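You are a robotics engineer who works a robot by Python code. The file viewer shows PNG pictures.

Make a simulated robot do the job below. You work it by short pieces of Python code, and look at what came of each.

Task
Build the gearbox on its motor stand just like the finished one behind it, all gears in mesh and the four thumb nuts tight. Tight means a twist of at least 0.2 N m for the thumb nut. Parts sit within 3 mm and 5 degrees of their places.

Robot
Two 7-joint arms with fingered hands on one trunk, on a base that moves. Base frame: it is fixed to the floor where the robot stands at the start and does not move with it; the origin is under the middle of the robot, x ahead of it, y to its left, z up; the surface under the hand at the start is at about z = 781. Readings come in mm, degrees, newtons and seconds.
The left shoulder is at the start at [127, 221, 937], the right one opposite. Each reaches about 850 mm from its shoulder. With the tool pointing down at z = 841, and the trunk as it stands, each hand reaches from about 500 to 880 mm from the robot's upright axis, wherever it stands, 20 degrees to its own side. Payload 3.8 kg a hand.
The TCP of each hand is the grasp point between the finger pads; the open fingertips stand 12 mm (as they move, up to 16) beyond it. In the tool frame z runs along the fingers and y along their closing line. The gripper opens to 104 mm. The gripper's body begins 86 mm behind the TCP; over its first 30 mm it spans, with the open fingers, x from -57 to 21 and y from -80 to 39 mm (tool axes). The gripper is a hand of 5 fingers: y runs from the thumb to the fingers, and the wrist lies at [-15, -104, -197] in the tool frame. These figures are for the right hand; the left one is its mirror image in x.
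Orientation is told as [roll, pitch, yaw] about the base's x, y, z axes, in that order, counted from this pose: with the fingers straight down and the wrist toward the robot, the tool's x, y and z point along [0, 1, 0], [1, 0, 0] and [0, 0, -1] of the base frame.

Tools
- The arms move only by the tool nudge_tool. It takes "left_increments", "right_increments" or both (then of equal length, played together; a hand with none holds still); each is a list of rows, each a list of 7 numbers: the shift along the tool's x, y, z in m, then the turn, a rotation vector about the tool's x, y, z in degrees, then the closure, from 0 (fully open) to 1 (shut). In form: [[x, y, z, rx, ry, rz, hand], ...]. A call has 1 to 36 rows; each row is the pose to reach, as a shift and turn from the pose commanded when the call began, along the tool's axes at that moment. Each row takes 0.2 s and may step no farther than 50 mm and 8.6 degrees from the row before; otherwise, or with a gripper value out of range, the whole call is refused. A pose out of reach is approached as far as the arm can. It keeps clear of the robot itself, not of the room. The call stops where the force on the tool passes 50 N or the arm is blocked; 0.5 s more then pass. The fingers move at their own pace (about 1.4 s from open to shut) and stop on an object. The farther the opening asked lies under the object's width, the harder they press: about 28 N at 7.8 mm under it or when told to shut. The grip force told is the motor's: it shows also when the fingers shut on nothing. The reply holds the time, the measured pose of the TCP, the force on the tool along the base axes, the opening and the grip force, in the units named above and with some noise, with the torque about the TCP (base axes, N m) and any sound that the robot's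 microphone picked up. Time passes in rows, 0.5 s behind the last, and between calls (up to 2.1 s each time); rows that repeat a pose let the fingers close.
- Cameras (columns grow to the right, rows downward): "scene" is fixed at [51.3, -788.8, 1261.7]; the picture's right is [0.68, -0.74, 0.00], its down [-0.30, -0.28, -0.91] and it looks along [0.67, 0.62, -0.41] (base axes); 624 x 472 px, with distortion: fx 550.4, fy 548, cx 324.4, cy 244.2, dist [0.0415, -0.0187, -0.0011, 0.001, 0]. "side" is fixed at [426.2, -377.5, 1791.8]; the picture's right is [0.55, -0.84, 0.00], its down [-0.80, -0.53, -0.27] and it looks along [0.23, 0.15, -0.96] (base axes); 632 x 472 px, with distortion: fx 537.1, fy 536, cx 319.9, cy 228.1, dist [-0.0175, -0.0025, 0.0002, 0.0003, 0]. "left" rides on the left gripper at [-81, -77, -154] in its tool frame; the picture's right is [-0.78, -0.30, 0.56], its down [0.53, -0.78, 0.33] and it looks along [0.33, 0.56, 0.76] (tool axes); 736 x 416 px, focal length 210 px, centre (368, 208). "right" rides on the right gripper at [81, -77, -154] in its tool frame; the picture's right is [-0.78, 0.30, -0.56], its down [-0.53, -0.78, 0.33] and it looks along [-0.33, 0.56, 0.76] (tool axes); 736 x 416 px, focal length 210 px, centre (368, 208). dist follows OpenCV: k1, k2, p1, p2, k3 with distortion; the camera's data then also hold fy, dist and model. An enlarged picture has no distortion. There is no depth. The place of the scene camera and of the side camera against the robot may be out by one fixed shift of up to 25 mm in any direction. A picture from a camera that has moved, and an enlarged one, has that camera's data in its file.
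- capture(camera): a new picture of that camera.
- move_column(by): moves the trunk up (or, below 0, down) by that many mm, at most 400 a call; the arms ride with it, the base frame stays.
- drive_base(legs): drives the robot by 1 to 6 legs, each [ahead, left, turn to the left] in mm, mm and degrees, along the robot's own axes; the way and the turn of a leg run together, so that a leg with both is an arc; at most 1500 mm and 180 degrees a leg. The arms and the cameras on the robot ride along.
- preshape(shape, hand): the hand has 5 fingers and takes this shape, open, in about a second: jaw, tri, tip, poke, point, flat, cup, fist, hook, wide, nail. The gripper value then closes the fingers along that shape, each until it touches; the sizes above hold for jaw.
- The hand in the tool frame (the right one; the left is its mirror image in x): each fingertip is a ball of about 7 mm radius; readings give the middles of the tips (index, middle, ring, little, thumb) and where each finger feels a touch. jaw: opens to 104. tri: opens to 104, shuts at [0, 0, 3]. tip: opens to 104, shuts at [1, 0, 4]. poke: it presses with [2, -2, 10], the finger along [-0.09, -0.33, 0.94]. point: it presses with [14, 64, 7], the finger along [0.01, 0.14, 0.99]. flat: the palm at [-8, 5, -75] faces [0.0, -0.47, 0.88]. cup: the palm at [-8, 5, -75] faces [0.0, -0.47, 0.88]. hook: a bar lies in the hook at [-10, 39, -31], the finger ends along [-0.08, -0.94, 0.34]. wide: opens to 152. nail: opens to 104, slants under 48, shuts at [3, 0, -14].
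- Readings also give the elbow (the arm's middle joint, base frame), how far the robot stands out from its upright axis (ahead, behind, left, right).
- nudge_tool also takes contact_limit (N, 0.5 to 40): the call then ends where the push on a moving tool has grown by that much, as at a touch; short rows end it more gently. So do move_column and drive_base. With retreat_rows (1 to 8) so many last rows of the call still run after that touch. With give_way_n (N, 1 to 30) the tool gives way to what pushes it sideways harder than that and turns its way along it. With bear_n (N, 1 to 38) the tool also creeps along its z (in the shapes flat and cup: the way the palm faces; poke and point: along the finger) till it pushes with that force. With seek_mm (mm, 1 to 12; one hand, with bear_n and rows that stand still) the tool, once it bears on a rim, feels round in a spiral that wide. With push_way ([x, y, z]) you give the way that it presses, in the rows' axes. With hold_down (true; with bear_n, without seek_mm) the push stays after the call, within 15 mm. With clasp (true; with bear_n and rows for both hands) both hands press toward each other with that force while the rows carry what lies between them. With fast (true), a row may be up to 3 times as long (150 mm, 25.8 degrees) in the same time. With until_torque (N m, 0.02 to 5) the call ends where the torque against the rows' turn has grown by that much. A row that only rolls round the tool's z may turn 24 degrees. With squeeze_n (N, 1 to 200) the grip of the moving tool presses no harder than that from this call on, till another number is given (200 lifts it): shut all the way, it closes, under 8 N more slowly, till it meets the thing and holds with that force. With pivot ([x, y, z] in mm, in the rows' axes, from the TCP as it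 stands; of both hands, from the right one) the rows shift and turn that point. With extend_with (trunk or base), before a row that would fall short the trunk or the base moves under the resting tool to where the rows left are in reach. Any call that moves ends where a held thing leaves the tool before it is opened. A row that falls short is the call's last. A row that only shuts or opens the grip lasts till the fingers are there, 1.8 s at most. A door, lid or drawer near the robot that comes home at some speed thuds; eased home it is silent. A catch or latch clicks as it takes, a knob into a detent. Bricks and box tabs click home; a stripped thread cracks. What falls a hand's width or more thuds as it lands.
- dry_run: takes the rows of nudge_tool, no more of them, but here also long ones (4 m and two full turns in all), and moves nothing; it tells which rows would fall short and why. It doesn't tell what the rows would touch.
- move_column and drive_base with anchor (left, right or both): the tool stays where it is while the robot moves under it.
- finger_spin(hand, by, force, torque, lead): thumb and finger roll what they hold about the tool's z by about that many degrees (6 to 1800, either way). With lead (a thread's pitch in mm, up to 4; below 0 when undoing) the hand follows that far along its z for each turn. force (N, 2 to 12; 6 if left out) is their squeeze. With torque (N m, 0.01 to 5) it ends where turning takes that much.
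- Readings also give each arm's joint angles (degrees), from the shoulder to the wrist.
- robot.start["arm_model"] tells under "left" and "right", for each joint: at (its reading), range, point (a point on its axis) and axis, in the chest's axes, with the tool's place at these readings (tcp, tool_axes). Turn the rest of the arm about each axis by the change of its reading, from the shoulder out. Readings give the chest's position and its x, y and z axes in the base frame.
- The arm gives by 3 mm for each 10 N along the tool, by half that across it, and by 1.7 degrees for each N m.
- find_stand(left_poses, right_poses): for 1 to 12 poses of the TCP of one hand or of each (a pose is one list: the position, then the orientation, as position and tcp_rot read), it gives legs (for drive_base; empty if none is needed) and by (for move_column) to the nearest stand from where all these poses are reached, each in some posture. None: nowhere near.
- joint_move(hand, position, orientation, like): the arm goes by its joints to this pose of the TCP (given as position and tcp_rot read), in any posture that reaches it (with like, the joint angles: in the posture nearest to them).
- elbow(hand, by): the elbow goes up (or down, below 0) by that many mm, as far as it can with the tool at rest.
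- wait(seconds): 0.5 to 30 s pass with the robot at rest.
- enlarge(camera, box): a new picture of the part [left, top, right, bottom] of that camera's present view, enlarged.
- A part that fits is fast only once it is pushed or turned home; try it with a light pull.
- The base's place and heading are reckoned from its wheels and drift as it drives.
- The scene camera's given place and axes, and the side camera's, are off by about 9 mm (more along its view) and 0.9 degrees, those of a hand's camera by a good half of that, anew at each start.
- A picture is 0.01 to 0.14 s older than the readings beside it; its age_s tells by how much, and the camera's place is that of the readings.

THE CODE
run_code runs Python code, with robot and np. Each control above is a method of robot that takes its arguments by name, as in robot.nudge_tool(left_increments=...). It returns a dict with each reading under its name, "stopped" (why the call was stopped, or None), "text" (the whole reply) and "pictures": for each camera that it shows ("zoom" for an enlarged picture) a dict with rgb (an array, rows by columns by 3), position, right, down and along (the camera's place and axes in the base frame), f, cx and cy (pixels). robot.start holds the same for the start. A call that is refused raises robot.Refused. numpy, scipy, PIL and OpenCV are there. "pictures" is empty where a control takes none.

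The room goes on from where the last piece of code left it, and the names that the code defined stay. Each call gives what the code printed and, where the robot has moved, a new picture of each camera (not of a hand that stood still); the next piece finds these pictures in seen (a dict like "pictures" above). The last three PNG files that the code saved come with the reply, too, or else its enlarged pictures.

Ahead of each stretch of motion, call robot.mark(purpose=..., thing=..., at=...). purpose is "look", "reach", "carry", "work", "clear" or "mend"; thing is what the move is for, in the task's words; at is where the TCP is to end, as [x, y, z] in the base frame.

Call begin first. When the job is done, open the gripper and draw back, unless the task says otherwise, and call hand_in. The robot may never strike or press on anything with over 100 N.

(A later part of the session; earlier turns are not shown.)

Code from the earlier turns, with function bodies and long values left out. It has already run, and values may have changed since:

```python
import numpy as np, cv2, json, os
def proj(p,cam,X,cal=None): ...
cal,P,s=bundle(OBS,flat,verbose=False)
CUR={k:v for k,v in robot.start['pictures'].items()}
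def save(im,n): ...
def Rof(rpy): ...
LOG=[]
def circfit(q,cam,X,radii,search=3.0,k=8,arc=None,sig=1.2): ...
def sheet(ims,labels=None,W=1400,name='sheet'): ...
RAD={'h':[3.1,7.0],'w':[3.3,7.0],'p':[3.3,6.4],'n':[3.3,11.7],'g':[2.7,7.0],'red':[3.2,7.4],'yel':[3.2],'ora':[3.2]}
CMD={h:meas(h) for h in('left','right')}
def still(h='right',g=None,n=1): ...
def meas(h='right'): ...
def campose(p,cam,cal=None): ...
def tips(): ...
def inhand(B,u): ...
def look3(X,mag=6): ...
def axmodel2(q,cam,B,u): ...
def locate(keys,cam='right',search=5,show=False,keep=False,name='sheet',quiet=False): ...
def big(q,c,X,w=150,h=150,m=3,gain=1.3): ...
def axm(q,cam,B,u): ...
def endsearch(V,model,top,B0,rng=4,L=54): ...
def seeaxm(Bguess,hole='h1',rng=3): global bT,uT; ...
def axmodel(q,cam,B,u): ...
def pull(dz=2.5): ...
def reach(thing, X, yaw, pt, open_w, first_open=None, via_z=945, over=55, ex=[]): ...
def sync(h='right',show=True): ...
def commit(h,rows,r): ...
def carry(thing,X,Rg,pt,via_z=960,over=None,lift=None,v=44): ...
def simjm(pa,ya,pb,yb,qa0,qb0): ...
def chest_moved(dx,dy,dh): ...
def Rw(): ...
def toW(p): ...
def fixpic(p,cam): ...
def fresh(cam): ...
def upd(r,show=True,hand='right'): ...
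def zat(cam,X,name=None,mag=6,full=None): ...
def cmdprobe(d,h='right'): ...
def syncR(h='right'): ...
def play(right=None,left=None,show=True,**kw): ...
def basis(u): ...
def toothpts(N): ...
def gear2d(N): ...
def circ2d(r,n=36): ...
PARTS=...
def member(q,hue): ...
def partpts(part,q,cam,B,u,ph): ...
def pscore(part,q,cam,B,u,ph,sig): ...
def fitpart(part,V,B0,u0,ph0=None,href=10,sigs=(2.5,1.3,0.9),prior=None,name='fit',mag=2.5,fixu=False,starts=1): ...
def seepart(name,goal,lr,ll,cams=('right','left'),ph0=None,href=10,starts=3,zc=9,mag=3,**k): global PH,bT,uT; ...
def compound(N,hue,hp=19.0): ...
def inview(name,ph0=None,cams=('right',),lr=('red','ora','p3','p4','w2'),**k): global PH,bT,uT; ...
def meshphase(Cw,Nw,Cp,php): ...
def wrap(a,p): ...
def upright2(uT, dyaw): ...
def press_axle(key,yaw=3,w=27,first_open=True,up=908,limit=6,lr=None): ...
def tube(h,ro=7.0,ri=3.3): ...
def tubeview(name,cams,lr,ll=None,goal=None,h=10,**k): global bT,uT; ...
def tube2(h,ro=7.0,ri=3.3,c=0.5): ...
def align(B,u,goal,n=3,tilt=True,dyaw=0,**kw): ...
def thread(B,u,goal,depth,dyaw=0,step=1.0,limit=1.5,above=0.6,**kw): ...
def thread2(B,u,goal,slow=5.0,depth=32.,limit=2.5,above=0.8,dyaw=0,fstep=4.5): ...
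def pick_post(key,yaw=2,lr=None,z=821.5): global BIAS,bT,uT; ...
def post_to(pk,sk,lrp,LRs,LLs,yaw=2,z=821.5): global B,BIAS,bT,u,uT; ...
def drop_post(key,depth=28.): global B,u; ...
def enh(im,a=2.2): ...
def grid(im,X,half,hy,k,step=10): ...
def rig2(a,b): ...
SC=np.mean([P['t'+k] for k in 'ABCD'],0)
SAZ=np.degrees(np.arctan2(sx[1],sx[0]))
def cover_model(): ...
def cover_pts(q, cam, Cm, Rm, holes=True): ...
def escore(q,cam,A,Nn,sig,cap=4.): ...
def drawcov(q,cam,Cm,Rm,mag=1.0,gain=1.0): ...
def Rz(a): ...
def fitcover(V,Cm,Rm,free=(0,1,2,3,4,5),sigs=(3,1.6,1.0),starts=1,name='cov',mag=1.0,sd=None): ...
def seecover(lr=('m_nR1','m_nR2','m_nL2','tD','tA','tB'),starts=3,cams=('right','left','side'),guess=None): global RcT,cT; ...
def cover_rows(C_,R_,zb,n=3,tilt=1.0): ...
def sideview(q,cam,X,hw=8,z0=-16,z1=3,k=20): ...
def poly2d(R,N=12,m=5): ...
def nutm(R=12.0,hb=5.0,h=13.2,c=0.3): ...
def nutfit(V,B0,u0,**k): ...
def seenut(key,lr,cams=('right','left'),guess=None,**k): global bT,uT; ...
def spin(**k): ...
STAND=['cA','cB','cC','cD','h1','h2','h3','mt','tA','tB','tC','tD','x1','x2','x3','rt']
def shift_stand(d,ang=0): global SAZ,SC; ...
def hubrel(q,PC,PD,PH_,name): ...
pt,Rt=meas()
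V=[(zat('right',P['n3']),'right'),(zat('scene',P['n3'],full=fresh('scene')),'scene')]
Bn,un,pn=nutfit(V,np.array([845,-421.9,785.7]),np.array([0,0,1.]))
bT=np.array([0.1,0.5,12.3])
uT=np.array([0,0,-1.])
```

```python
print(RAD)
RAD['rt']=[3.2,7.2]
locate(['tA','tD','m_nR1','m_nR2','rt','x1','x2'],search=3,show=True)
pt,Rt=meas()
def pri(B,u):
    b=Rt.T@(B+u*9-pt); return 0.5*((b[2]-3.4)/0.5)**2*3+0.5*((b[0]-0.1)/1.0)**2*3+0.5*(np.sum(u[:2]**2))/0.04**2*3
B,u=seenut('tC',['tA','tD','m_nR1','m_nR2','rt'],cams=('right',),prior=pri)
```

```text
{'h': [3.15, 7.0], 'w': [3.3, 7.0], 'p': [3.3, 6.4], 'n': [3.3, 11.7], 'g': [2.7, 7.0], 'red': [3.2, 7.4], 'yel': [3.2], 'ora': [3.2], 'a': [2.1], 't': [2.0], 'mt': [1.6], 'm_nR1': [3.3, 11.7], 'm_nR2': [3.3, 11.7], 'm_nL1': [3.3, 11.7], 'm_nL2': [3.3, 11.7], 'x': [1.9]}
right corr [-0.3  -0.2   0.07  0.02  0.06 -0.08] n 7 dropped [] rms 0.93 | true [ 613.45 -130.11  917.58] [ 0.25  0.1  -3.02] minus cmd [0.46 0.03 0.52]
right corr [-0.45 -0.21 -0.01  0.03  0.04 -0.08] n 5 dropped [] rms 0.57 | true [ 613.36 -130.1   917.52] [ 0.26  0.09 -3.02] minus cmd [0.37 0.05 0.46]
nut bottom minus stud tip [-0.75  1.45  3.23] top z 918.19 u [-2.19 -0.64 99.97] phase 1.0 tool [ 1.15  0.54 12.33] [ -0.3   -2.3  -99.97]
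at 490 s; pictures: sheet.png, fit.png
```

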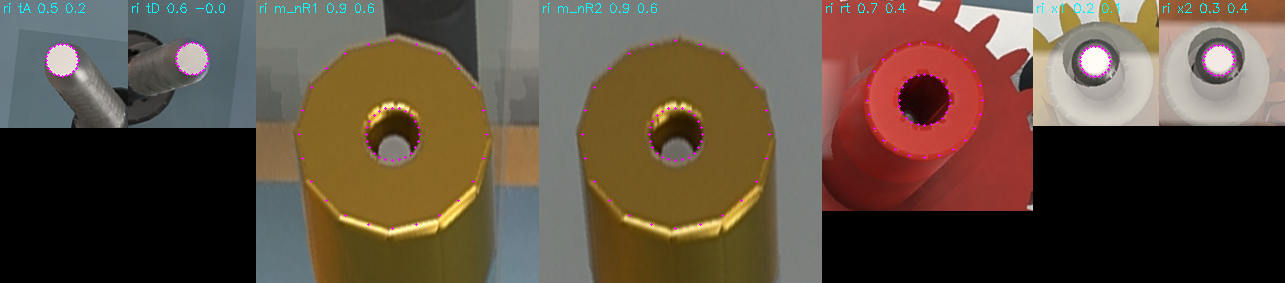

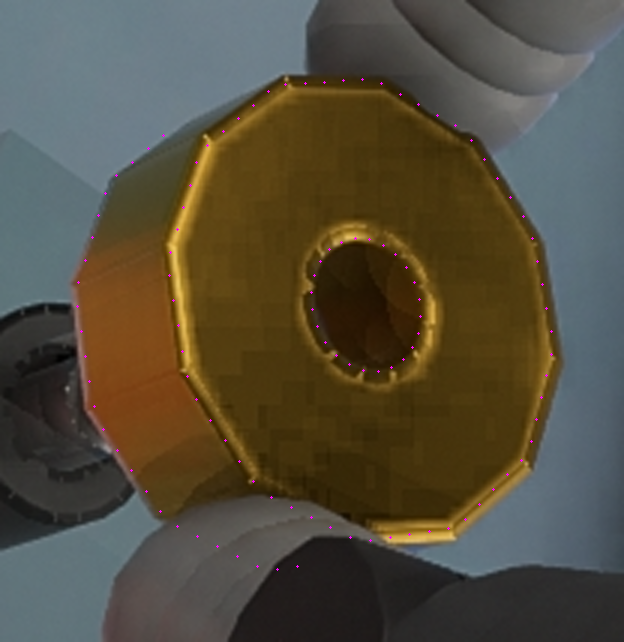

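```python
q=zat('right',B+[0,0,13]); Y,s,vis=circfit(q,'right',[B[0],B[1],918.3],[3.4,12.0],2.0,k=12); print(Y-P['tC']); save(vis,'tv')
```

```text
[-0.99  1.19 16.34]
at 490 s; pictures: tv.png
```

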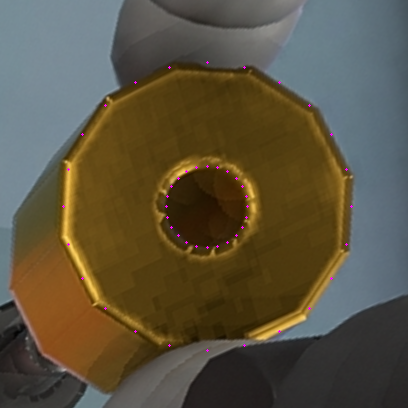

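```python
B=P['tC']+[-0.8,1.15,3.3]; u=np.array([-0.005,0,1.]); u/=np.linalg.norm(u)
robot.mark(purpose='carry',thing='thumb nut',at=(P['tC']+[0,0,4.5]).tolist())
r=thread(B,u,P['tC'],9.0,limit=2.0)
locate(['tA','tD','m_nR1','m_nR2','rt'],search=3)
pt,Rt=meas()
B,u=seenut('tC',['tA','tD','m_nR1','m_nR2','rt'],cams=('right',),prior=pri)
look3(P['tC'])
```

```text
t=492.7 stop:  | pos [614.5, -130.1, 905.8] rot [0.3, 0.2, np.float64(-2.89)] F [-1.0, 0.4, 2.4] M [0.01, -0.03, 0.01] w 18.0 gf 3.5
went down 12.297473113924639 of 12.299999999999955
tips [[-0.3, 17.3, 3.1], [-8.2, -4.2, -53.1], [0.7, -17.9, 2.8]] ['right_touch: [[0.3, 12.8, 4.0], -, -, -, [1.2, -12.4, 3.3]]']
right corr [-0.51  1.1   0.53  0.13  0.09 -0.06] n 5 dropped [] rms 0.57 | true [ 615.21 -131.9   906.2 ] [ 0.39  0.07 -2.97] minus cmd [ 1.37 -0.6   1.43]
right corr [-0.51  1.1   0.53  0.13  0.09 -0.06] n 5 dropped [] rms 0.58 | true [ 615.22 -131.89  906.2 ] [ 0.39  0.07 -2.97] minus cmd [ 1.37 -0.6   1.43]
nut bottom minus stud tip [ 0.06 -0.31 -8.24] top z 906.72 u [  0.19   0.85 100.  ] phase 21.6 tool [ 1.1  -0.51 12.48] [  1.53   0.03 -99.99]
at 493 s; pictures: scene, right, side, fit.png, look.png
```

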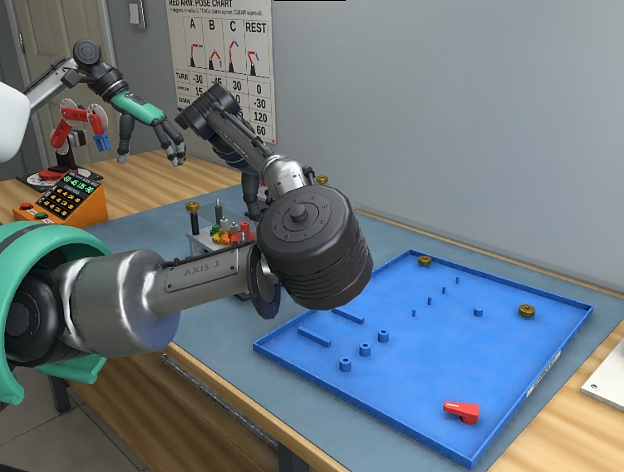

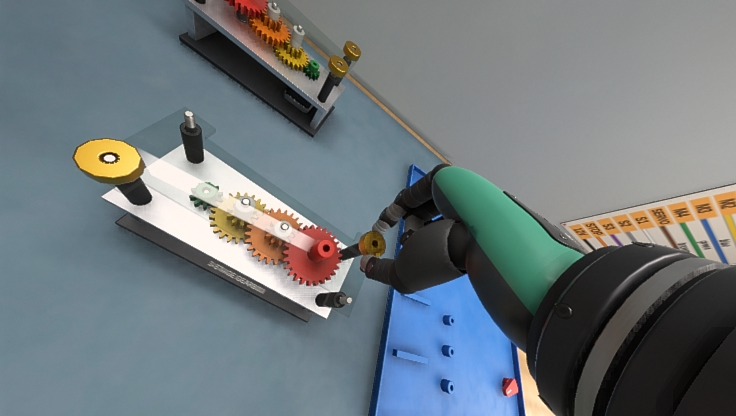

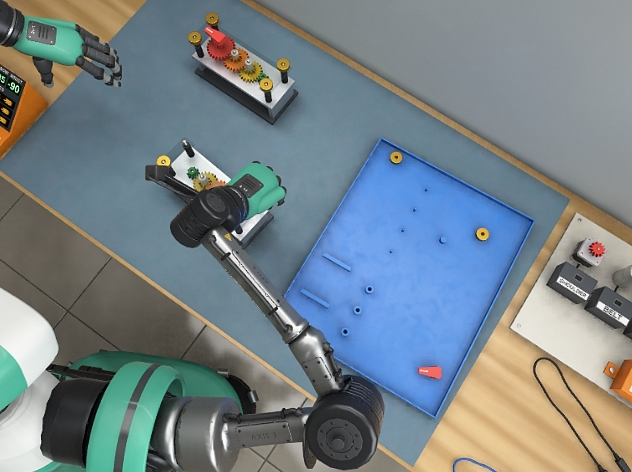

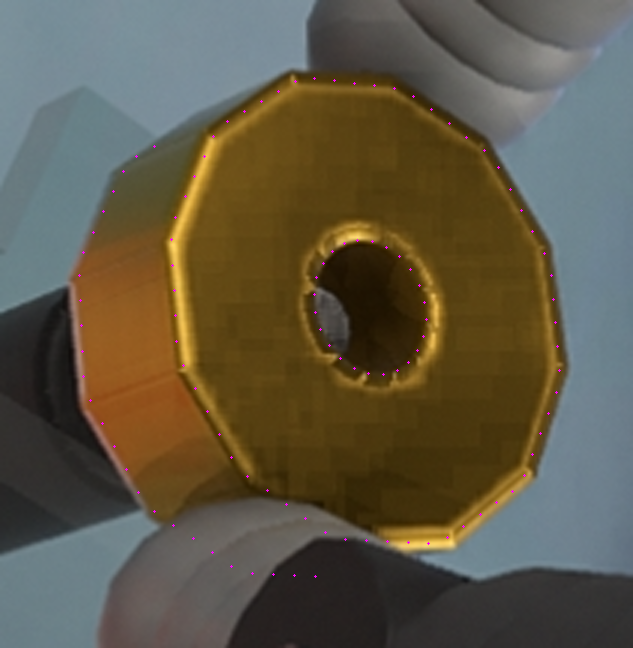

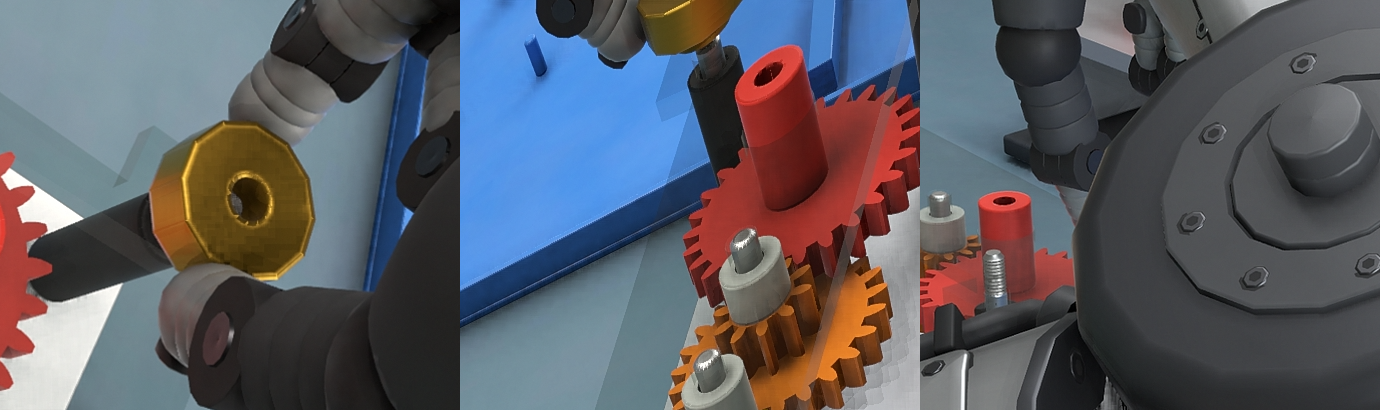

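```python
for l in LOG:
    if 'clock: 377' in l or 'clock: 448' in l:
        print('\n'.join(x for x in l.split('\n') if not x.startswith(('left_','chest','robot x','stands','trunk')))); print('---')
```

```text
clock: 377.5
right_position: [584.8, 46.4, 905.4]
right_tcp_rot: [0.6, -0.9, -2.5]
right_force: [-0.1, -0.5, -1.0]
right_moment: [0.0, 0.02, 0.01]
right_gripper_width: 25.7
right_gripper_force: 0.0
right_shape: tip
right_fingertips: [[8.2, 19.5, 4.2], [-8.3, -3.3, -46.6], [-24.9, -6.4, -55.2], [-36.0, -7.8, -61.6], [-8.4, -21.4, 3.4]]
right_joint angles: [-15.6, 142.4, 64.1, 113.2, 90.1, -85.7, 95.9]
right_elbow: [449.5, -294.5, 1120.2]
fingers rolled: 362.0
strokes: 10
---
clock: 448.4
right_position: [594.4, 23.4, 898.7]
right_tcp_rot: [1.0, -1.4, -25.6]
right_force: [-1.4, -3.2, 6.5]
right_mean force: [-1.74, -1.15, 6.57]
right_moment: [-0.14, -0.17, -0.05]
right_gripper_width: 34.8
right_gripper_force: 0.1
right_shape: tip
right_fingertips: [[0.5, 23.9, 4.6], [-7.7, -2.4, -46.6], [-24.4, -7.0, -55.4], [-36.3, -8.5, -62.8], [-1.5, -25.2, 3.2]]
right_joint angles: [-20.4, 145.3, 66.6, 108.8, 90.6, -99.8, 114.4]
right_elbow: [462.4, -274.4, 1108.1]
heard: pop
fingers rolled: 942.0
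strokes: 22
stopped: it turns too hard, or the strokes slip, at about 0.19 N m
---
at 493 s; pictures: none, as the robot has not moved
```

```python
robot.mark(purpose='work',thing='thumb nut',at=(P['tC']+[0,0,1]).tolist())
r=spin(by=1080,force=6,lead=1.1)
def nuttop(key,lr,z0):
    locate(lr,search=3)
    q=zat('right',P[key]); best=None
    for z in np.arange(z0-1.5,z0+5,0.25):
        Y,s,vis=circfit(q,'right',[P[key][0],P[key][1],z],[3.4,11.9],0.01) if False else (None,None,None)
    Y,s,vis=circfit(q,'right',[P[key][0],P[key][1],z0],[3.4,12.0],3.0,k=12)
    C,_=campose(q,'right'); d=Y-C; t=((P[key][:2]-C[:2])@d[:2])/(d[:2]@d[:2]); X=C+d*t
    print('nut top',X,'off the stud',X[:2]-P[key][:2]); return X,vis
X,vis=nuttop('tC',['tA','tD','m_nR1','m_nR2','rt'],903.0); save(vis,'tv'); look3(P['tC'])
```

```text
t=548.1 stop:  | pos [614.4, -132.1, 902.3] rot [-0.1, 0.4, np.float64(-2.89)] F [-0.3, 0.8, -0.6] M [0.04, -0.02, -0.01] w 21.3 gf 0.1
   >> fingers rolled: 1081.0 | strokes: 28
tips [[8.8, 20.1, 5.3], [-9.6, -3.2, -45.8], [-9.2, -19.1, 4.1]] []
   syncR [ 0.07  0.26 -2.97] [1. 1. 1.]
   sync [ 614.15 -131.38  901.9 ] moved [ 0.3  -0.08 -2.86]
right corr [ 0.13 -0.48  0.41  0.02 -0.02 -0.03] n 5 dropped [] rms 0.63 | true [ 615.15 -131.59  902.32] [-0.11  0.41 -3.  ] minus cmd [ 1.   -0.21  0.41]
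nut top [ 614.65 -130.41  903.35] off the stud [-0.04 -0.03]
at 548 s; pictures: scene, right, side, tv.png, look.png
```

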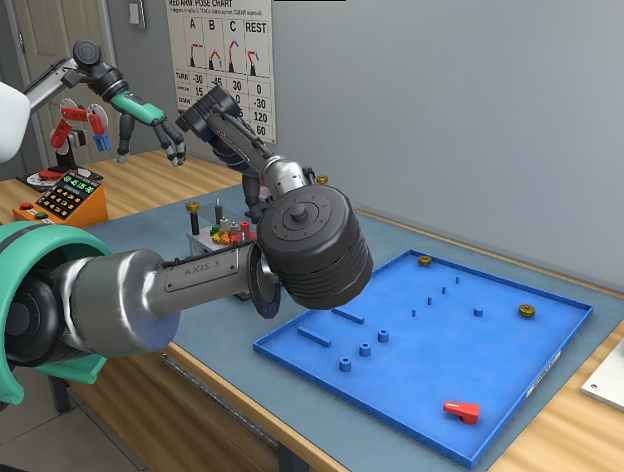

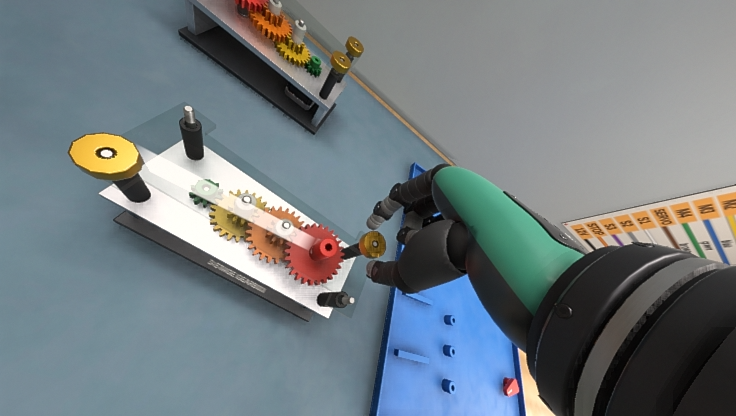

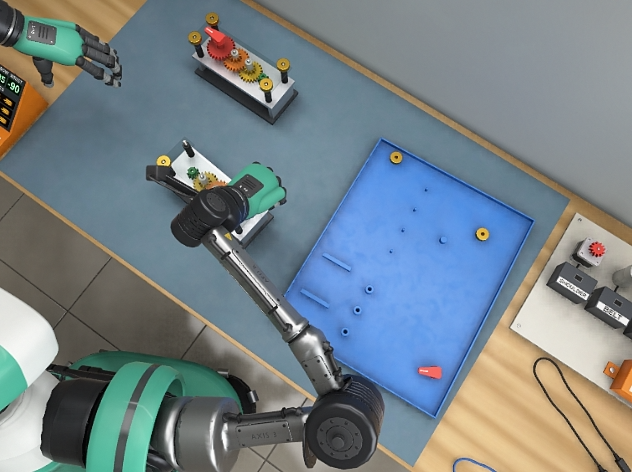

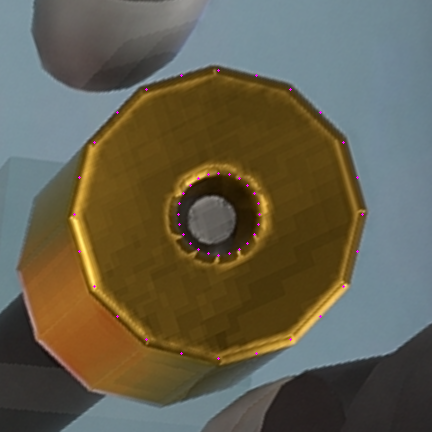

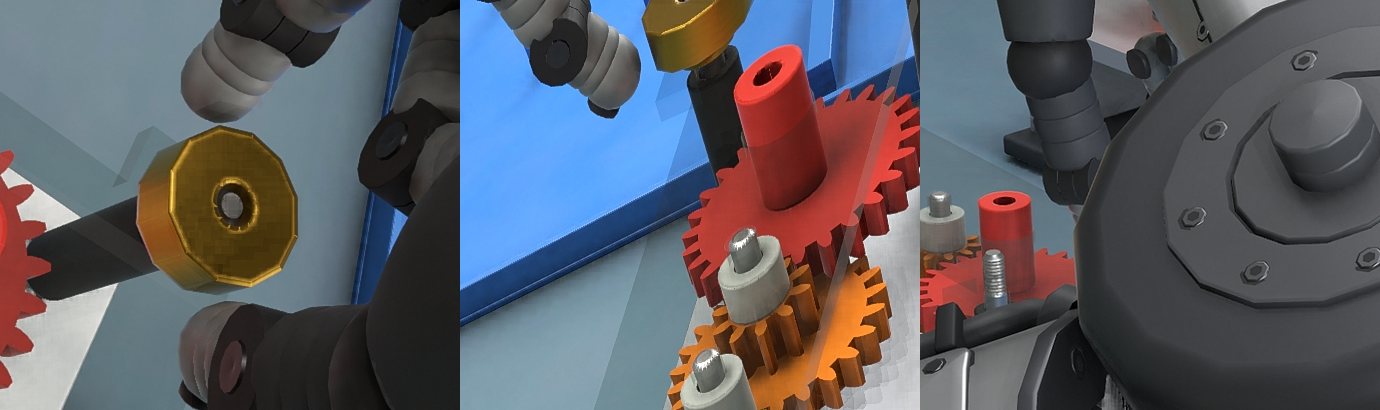

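```python
def nutdepth(key,cam='right'):
    # height of the nut's top over the stud tip, from the parallax between the two
    q=zat(cam,P[key]); T_,s,v1=circfit(q,cam,P[key],[2.0],1.5,k=12)
    Y,s,v2=circfit(q,cam,[P[key][0],P[key][1],903.0],[3.9,12.0],3.0,k=12)
    C,_=campose(q,cam); d=Y-C; t=((T_[:2]-C[:2])@d[:2])/(d[:2]@d[:2]); X=C+d*t
    print(key,cam,'tip off',T_-P[key],'nut top over tip %.2f'%(X[2]-T_[2]),'across',X[:2]-T_[:2]); return v2
ims=[nutdepth('tC'),nutdepth('tB')]
fresh('left'); ims.append(nutdepth('tB','left')); save(np.hstack(ims),'tv')
```

```text
tC right tip off [ 0.21 -0.25  0.  ] nut top over tip 0.56 across [-0.41 -0.35]
tB right tip off [-0.18 -0.06  0.  ] nut top over tip 0.47 across [ 0.04 -0.02]
tB left tip off [-0.78  0.6   0.  ] nut top over tip 0.59 across [-0.1  -0.04]
at 548 s; pictures: tv.png
```

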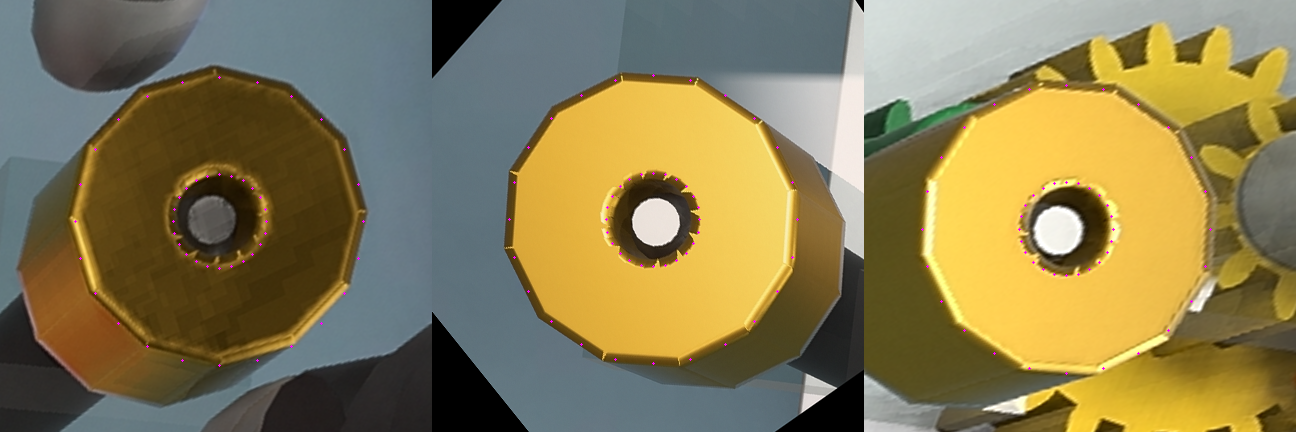

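```python
r=spin(by=360,force=6,lead=0.1)
X,vis=nuttop('tC',['tA','tD','m_nR1','m_nR2','rt'],903.0); save(vis,'tv')
```

```text
t=601.2 stop: it has come off its thread and is still held | pos [618.6, -122.5, 900.7] rot [1.1, -0.1, np.float64(25.71)] F [-2.4, 0.4, -0.4] M [-0.02, 0.01, -0.01] w 12.9 gf 8.9
   >> heard: pop | fingers rolled: 320.0 | strokes: 8 | stopped: it has come off its thread and is still held
tips [[0.6, 6.0, 3.8], [-7.9, -1.8, -58.8], [0.7, -21.2, 3.2]] ['right_touch: [[-0.4, 2.4, 2.8], -, -, -, [-1.2, -16.0, 3.2]]']
   syncR [ 1.07 -0.17 25.75] [1. 1. 1.]
   sync [ 618.43 -122.82  901.59] moved [ 4.28  8.56 -0.32]
right corr [-1.38  2.98 -0.87  0.23 -0.01 -0.39] n 3 dropped ['tA', 'tD'] rms 1.24 | true [ 617.06 -121.52  902.27] [ 1.33 -0.2  25.31] minus cmd [-1.37  1.3   0.68]
nut top [ 613.89 -132.13  903.57] off the stud [-0.8  -1.76]
at 601 s; pictures: scene, right, side, tv.png
```

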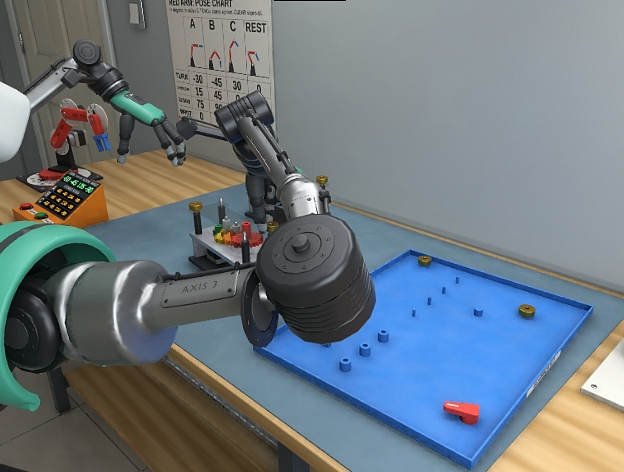

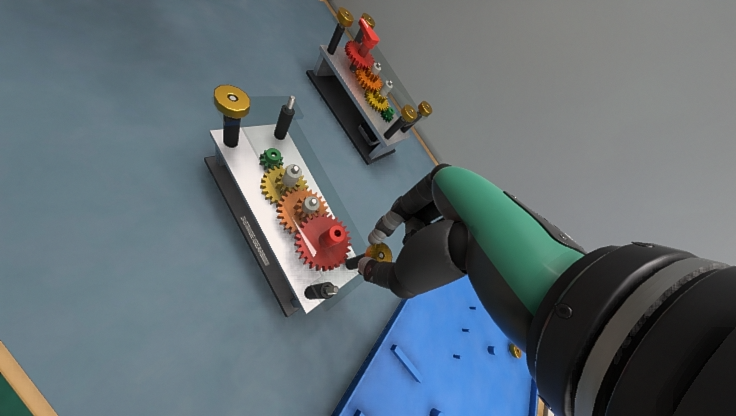

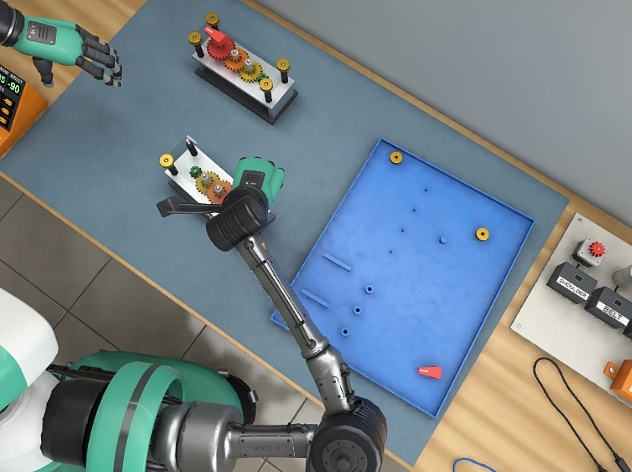

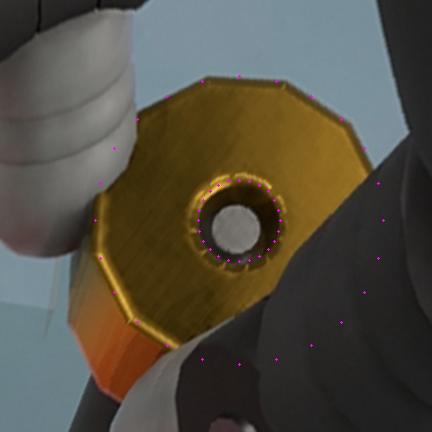

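```python
print('\n'.join(x for x in LOG[-1].split('\n') if not x.startswith(('left_','chest','robot x','stands','trunk'))))
for c in('right','left','scene','side'): fresh(c)
ims=[]
for c,X in(('right',P['x1']),('right',P['rt']),('left',P['x1']),('left',P['rt']),('scene',P['x2']-[0,0,15])):
    q=zat(c,X,mag=6); ims.append(q['rgb'])
sheet(ims,W=1500)
```

```text
clock: 601.2
right_position: [619.1, -120.5, 900.7]
right_tcp_rot: [1.1, -0.1, 25.9]
right_force: [-2.4, 0.4, -0.4]
right_moment: [-0.02, 0.01, -0.01]
right_gripper_width: 12.9
right_gripper_force: 8.9
right_shape: tip
right_fingertips: [[0.6, 6.0, 3.8], [-7.9, -1.8, -58.8], [-24.8, -4.8, -64.9], [-37.6, -5.1, -71.1], [0.7, -21.2, 3.2]]
right_touch: [[-0.4, 2.4, 2.8], -, -, -, [-1.2, -16.0, 3.2]]
right_joint angles: [13.7, 101.7, 36.4, 123.9, 90.9, -74.8, 41.5]
right_elbow: [381.0, -463.7, 1006.5]
heard: pop
fingers rolled: 320.0
strokes: 8
stopped: it has come off its thread and is still held
at 601 s; pictures: sheet.png
```

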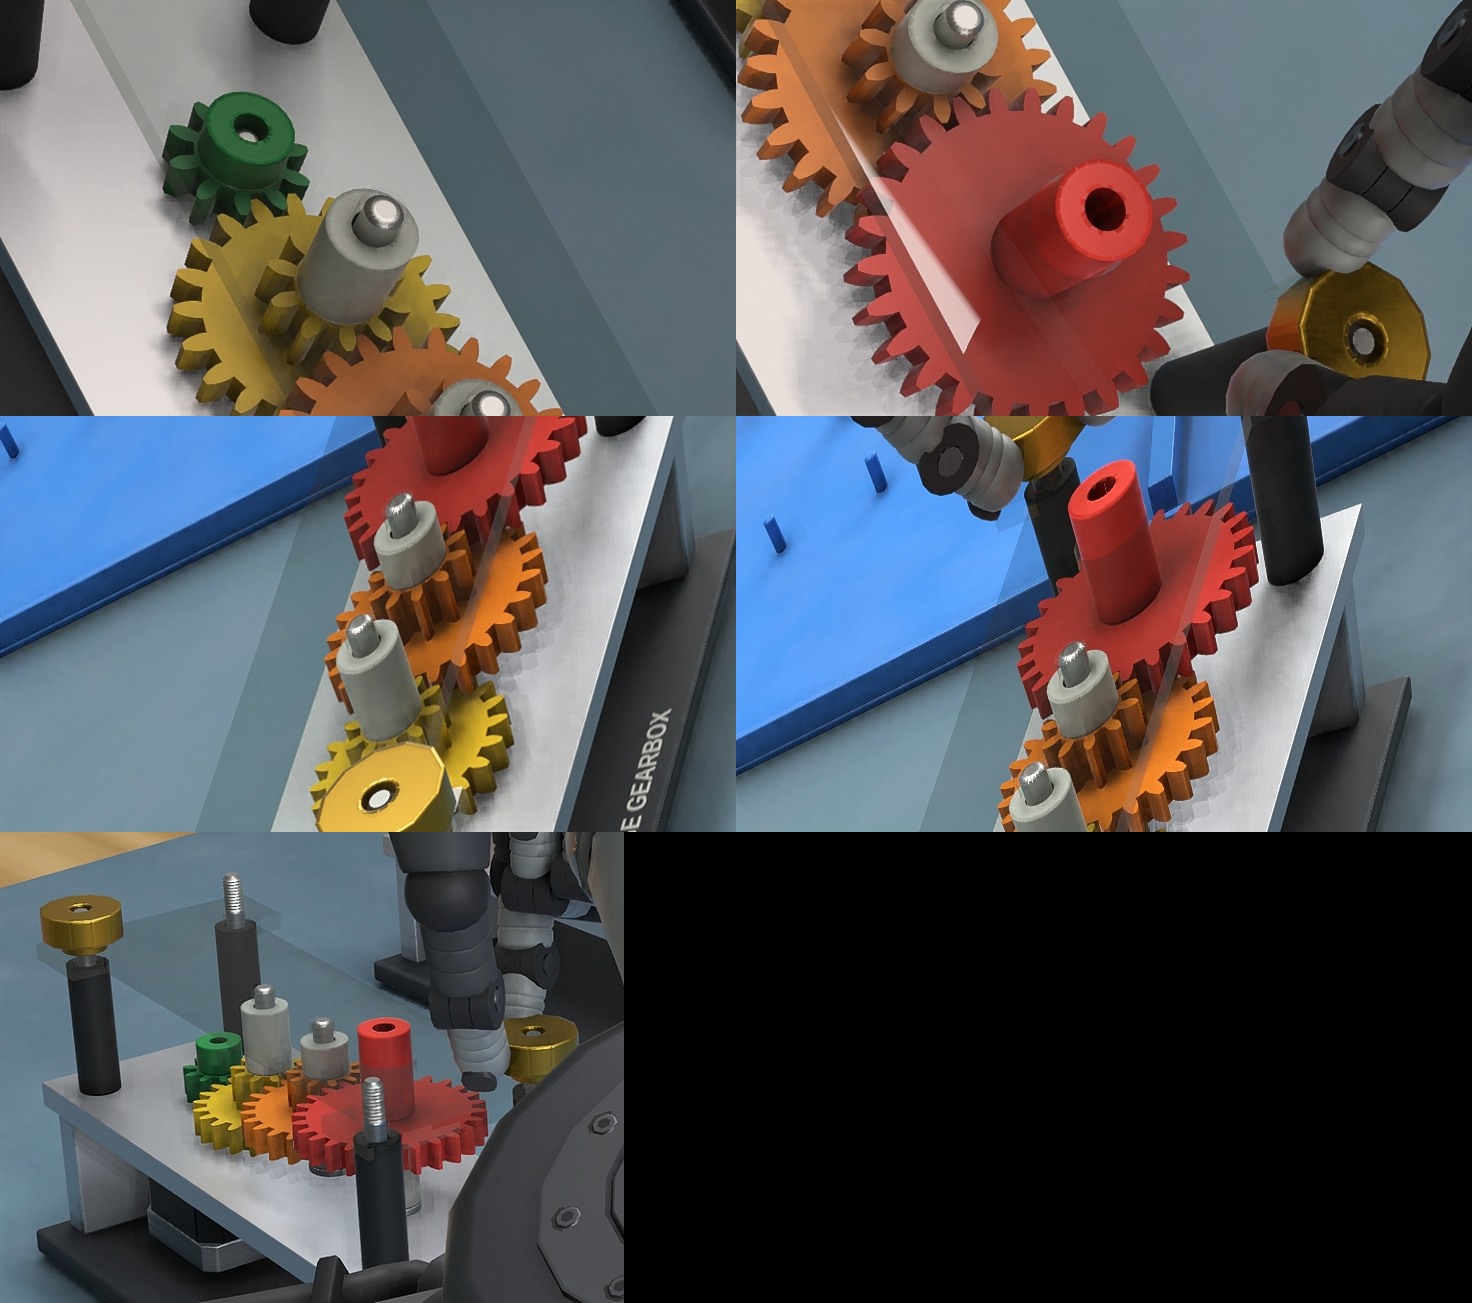

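```python
robot.mark(purpose='clear',thing='thumb nut',at=CMD['right'][0].tolist())
r=play(right=still(g=0.62)); tips()
for c in('left','scene','side'): fresh(c)
print({k:np.round(proj(CUR['right'],'right',P[k])) for k in('m_nR1','m_nR2','m_nL2','m_nL1','n1','m_a1','m_a2','m_g')})
locate(['m_nR1','m_nR2','m_nL2','m_nL1'],search=3,show=True)
```

```text
t=603.0 stop:  | pos [619.0, -122.7, 901.2] rot [1.1, -0.2, np.float64(25.71)] F [-0.9, -0.1, -0.1] M [-0.01, -0.03, -0.02] w 41.0 gf 0.0
tips [[-1.1, 26.7, 4.4], [-8.0, -4.0, -47.9], [0.6, -27.9, 2.4]] ['right_mean force: [-0.55, 0.11, -0.58]']
{'m_nR1': array([411., 111.]), 'm_nR2': array([427., 107.]), 'm_nL2': array([369.,  19.]), 'm_nL1': array([346.,  16.]), 'n1': array([463., 247.]), 'm_a1': array([391.,  82.]), 'm_a2': array([380.,  64.]), 'm_g': array([392., 111.])}
right corr [-0.04  0.8  -0.52  0.11  0.05  0.02] n 3 dropped ['m_nL1'] rms 0.50 | true [ 618.9  -123.51  903.04] [ 1.24 -0.12 25.74] minus cmd [ 0.47 -0.7   1.45]
at 603 s; pictures: scene, right, side, sheet.png
```

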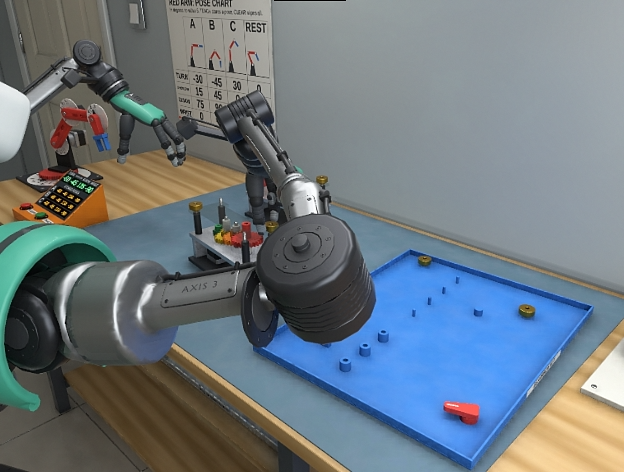

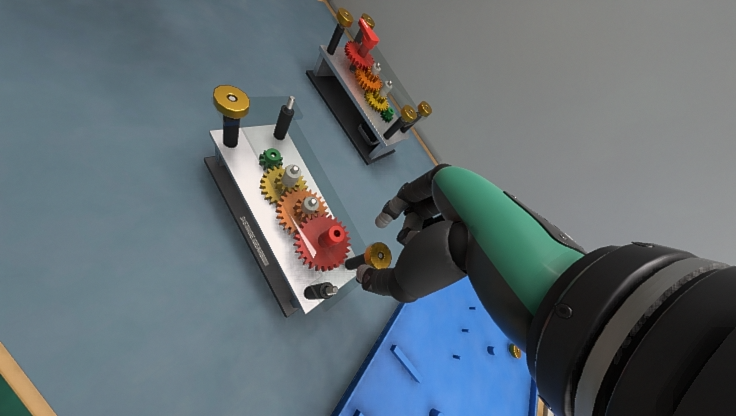

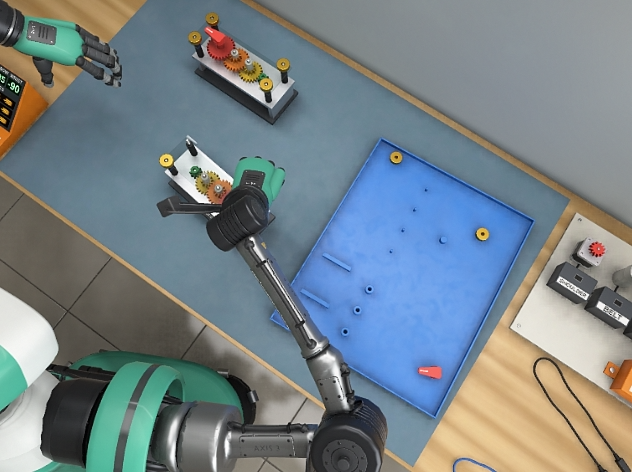

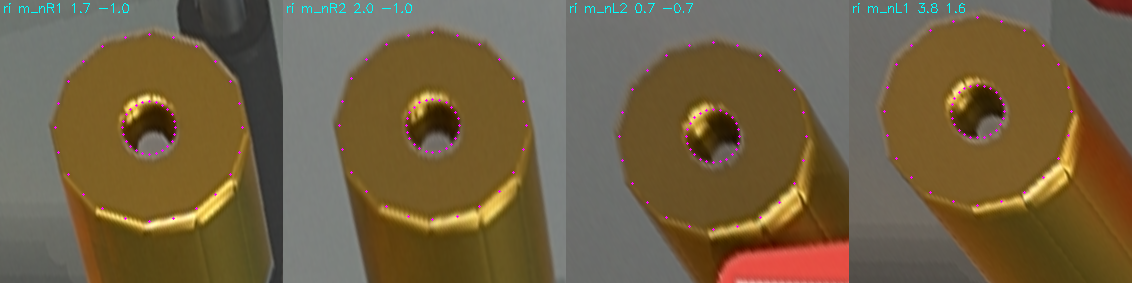

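```python
print(STAND)
def standpts(cam,guess,keys,search=2.0):
    Y={};ims=[]
    for k in keys:
        X=guess[k]; q=zat(cam,X); rr={'t':[2.0],'x':[1.9],'r':[3.2,7.2],'g':[2.7,7.0]}[k[0]]
        Y[k],s,vis=circfit(q,cam,X,rr,search,k=14); ims.append(vis)
    return Y,ims
def rigid(Y,keys):
    A=np.array([P[k][:2] for k in keys]); Bq=np.array([Y[k][:2] for k in keys]); a=A-SC[:2]; b=Bq-SC[:2]
    a0,b0=a-a.mean(0),b-b.mean(0); ang=np.arctan2((a0[:,0]*b0[:,1]-a0[:,1]*b0[:,0]).sum(),(a0*b0).sum()); R2=Rz(np.degrees(ang))[:2,:2]
    d=b.mean(0)-R2@a.mean(0); sc=np.sqrt((b0**2).sum()/(a0**2).sum())
    res={k:np.round(Y[k][:2]-(SC[:2]+d+R2@(P[k][:2]-SC[:2])),2) for k in Y}
    return d,np.degrees(ang),sc,res
# rough: stand turned about C
G={k:P['tC']*[1,1,0]+Rz(-2.6)@(P[k]-P['tC']*[1,1,0])+[0.5,-3,0] for k in('tA','tB','tC','tD','x1','x2','rt')}
Y,ims=standpts('right',G,list(G),4.0); sheet(ims,list(G),W=1600)
print({k:np.round(Y[k]-P[k],1) for k in Y})
```

```text
['cA', 'cB', 'cC', 'cD', 'h1', 'h2', 'h3', 'mt', 'tA', 'tB', 'tC', 'tD', 'x1', 'x2', 'x3', 'rt']
{'tA': array([ 4.7, -3.4,  0. ]), 'tB': array([ 4.4, -2.3,  0. ]), 'tC': array([ 1.4, -4. ,  0. ]), 'tD': array([ 1.5, -2.7,  0. ]), 'x1': array([ 2.9, -3.3,  0. ]), 'x2': array([ 2.2, -3.1,  0. ]), 'rt': array([ 1.5, -2.3,  0. ])}
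at 603 s; pictures: sheet.png
```

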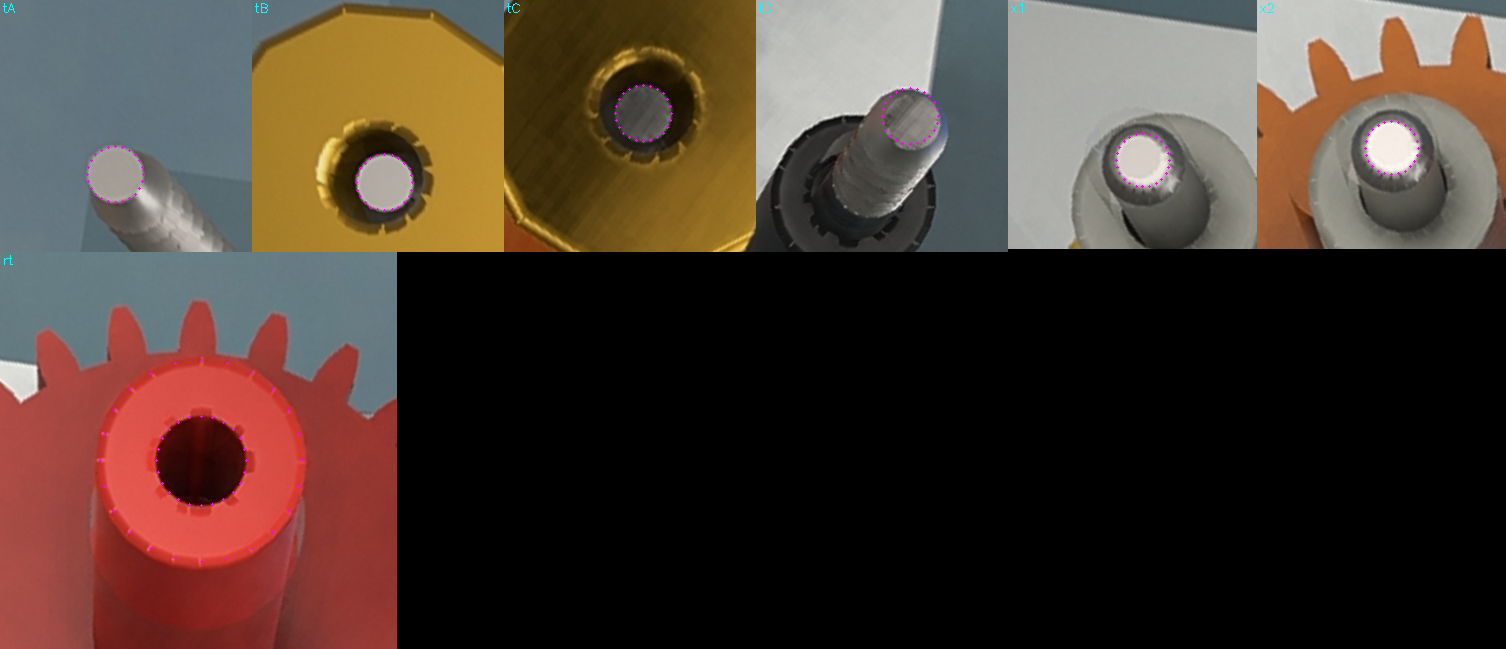

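```python
G={k:Y[k].copy() for k in Y}
for i in range(3):
    locate(['m_nR1','m_nR2','m_nL2'],search=2,quiet=True)
    Y,ims=standpts('right',G,list(G),1.0); d,ang,sc,res=rigid(Y,['tA','tB','tC','tD']); print('right',d,ang,sc,res)
for i in range(2):
    locate(['n1','m_nR1','m_nR2'],cam='left',search=2,quiet=True)
    Yl,ims2=standpts('left',G,['tA','tB','x1','x2','rt'],2.0); print('left',rigid(Yl,['tA','tB']))
sheet(ims+ims2,W=1600)
```

```text
right [ 2.9  -3.12] -1.0811330466257714 1.0060712359108384 {'tA': array([0.27, 0.44]), 'tB': array([-0.15,  0.55]), 'tC': array([ 0.13, -0.57]), 'tD': array([-0.26, -0.43]), 'x1': array([-0.4 , -0.12]), 'x2': array([-0.44,  0.04]), 'rt': array([-0.39,  0.73])}
right [ 2.89 -3.13] -1.079675191962419 1.006116388109382 {'tA': array([0.27, 0.44]), 'tB': array([-0.15,  0.56]), 'tC': array([ 0.13, -0.57]), 'tD': array([-0.26, -0.43]), 'x1': array([-0.4 , -0.11]), 'x2': array([-0.44,  0.04]), 'rt': array([-0.39,  0.73])}
right [ 2.88 -3.13] -1.0807651268023457 1.0061707937767292 {'tA': array([0.27, 0.45]), 'tB': array([-0.15,  0.56]), 'tC': array([ 0.14, -0.58]), 'tD': array([-0.26, -0.43]), 'x1': array([-0.4 , -0.11]), 'x2': array([-0.43,  0.04]), 'rt': array([-0.39,  0.72])}
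left (array([ 2.71, -2.48]), np.float64(-1.1462024208546904), np.float64(1.0066405057726537), {'tA': array([ 0.17, -0.03]), 'tB': array([-0.17,  0.03]), 'x1': array([ 0.03, -0.18]), 'x2': array([-0.53,  0.06]), 'rt': array([-0.44,  0.83])})
left (array([ 2.7 , -2.48]), np.float64(-1.1486115849542538), np.float64(1.0067285416814806), {'tA': array([ 0.17, -0.03]), 'tB': array([-0.17,  0.03]), 'x1': array([ 0.03, -0.18]), 'x2': array([-0.51,  0.03]), 'rt': array([-0.44,  0.82])})
at 603 s; pictures: sheet.png
```

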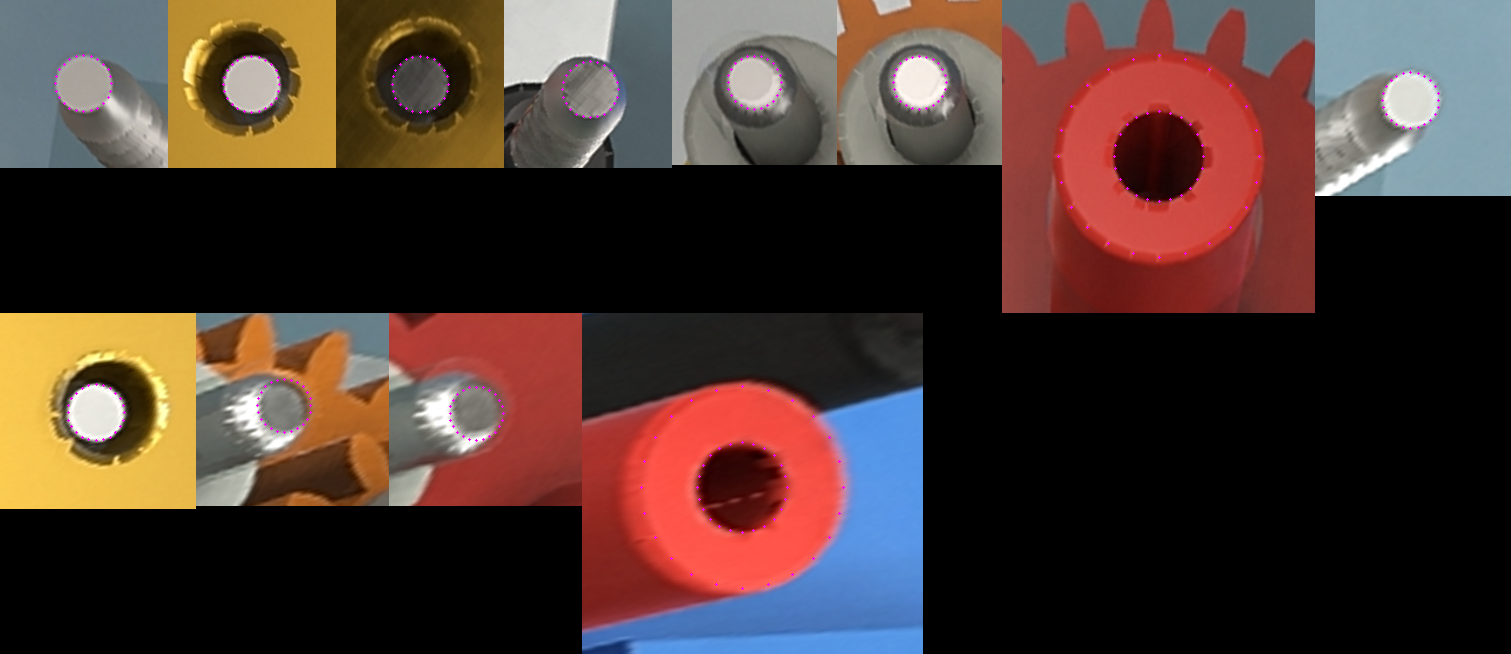

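```python
shift_stand((2.85,-3.0),-1.09); print(SC,SAZ,{k:np.round(P[k],2) for k in('tA','tB','tC','tD','x1','x2','rt','h3')})
print(list(PARTS)); 
for k in('red','yel','ora'):
    if k in PARTS: print(k,[(round(float(np.linalg.norm(O[:,:2],axis=1).max()),2),h,kind) for O,h,kind,pi in PARTS[k]['layers']],PARTS[k].get('hubs'),PARTS[k].get('sides'))
locate(['tA','tB','tC','tD','m_nR1','m_nR2'],search=1.2)
Y,ims=standpts('right',P,['tA','tB','tC','tD','x1','x2','rt'],1.5); print({k:np.round(Y[k]-P[k],2)[:2] for k in Y})
locate(['tA','tB','n1','m_nR1','m_nR2'],cam='left',search=1.5)
Yl,ims2=standpts('left',P,['tA','tB','x1','x2','rt'],2.0); print({k:np.round(Yl[k]-P[k],2)[:2] for k in Yl})
fresh('scene'); q=zat('scene',P['rt']-[0,0,30]); save(big(q,'scene',P['rt']-[0,0,30],130,130,4),'tv')
```

```text
[602.53 -45.8  901.91] -98.3253039685697 {'tA': array([640.49,  34.6 , 901.9 ]), 'tB': array([589.19,  42.1 , 901.91]), 'tC': array([ 615.87, -133.64,  901.96]), 'tD': array([ 564.55, -126.26,  901.86]), 'x1': array([605.67, -25.1 , 890.1 ]), 'x2': array([600.67, -58.87, 890.1 ]), 'rt': array([595.59, -94.79, 899.  ]), 'h3': array([595.53, -94.43, 844.81])}
['green', 'yel', 'ora', 'red', 'short', 'tall', 'post', 'nut']
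red [(3.2, 34.2, 'top'), (7.4, 34.1, 'top'), (27.85, 8.0, 'top'), (27.85, 0, 'near')] [(7.5, 8, 34.2)] [(7.5, 10, 33)]
yel [(3.2, 19.0, 'top'), (11.8, 19.0, 'top'), (23.85, 7.8, 'top'), (23.85, 0, 'near')] [(10.5, 8, 19.0)] None
ora [(3.2, 19.0, 'top'), (11.8, 19.0, 'top'), (25.85, 7.8, 'top'), (25.85, 0, 'near')] [(10.5, 8, 19.0)] None
right corr [ 0.23  0.81 -0.77  0.04  0.03  0.08] n 5 dropped ['tD'] rms 0.47 | true [ 619.25 -123.59  902.87] [ 1.16 -0.11 25.8 ] minus cmd [ 0.83 -0.78  1.28]
{'tA': array([ 0.18, -0.03]), 'tB': array([-0.13, -0.01]), 'tC': array([ 0.45, -0.74]), 'tD': array([ 0.54, -0.2 ]), 'x1': array([-0.33, -0.42]), 'x2': array([-0.25, -0.23]), 'rt': array([-0.17,  0.51])}
left corr [-0.02 -0.68  0.17 -0.03  0.03  0.05] n 5 dropped [] rms 0.39
{'tA': array([0.21, 0.04]), 'tB': array([-0.15,  0.08]), 'x1': array([ 0.06, -0.15]), 'x2': array([-0.47, -0.  ]), 'rt': array([-0.43,  0.73])}
scene origin 179 106 mag 4
at 603 s; pictures: tv.png
```

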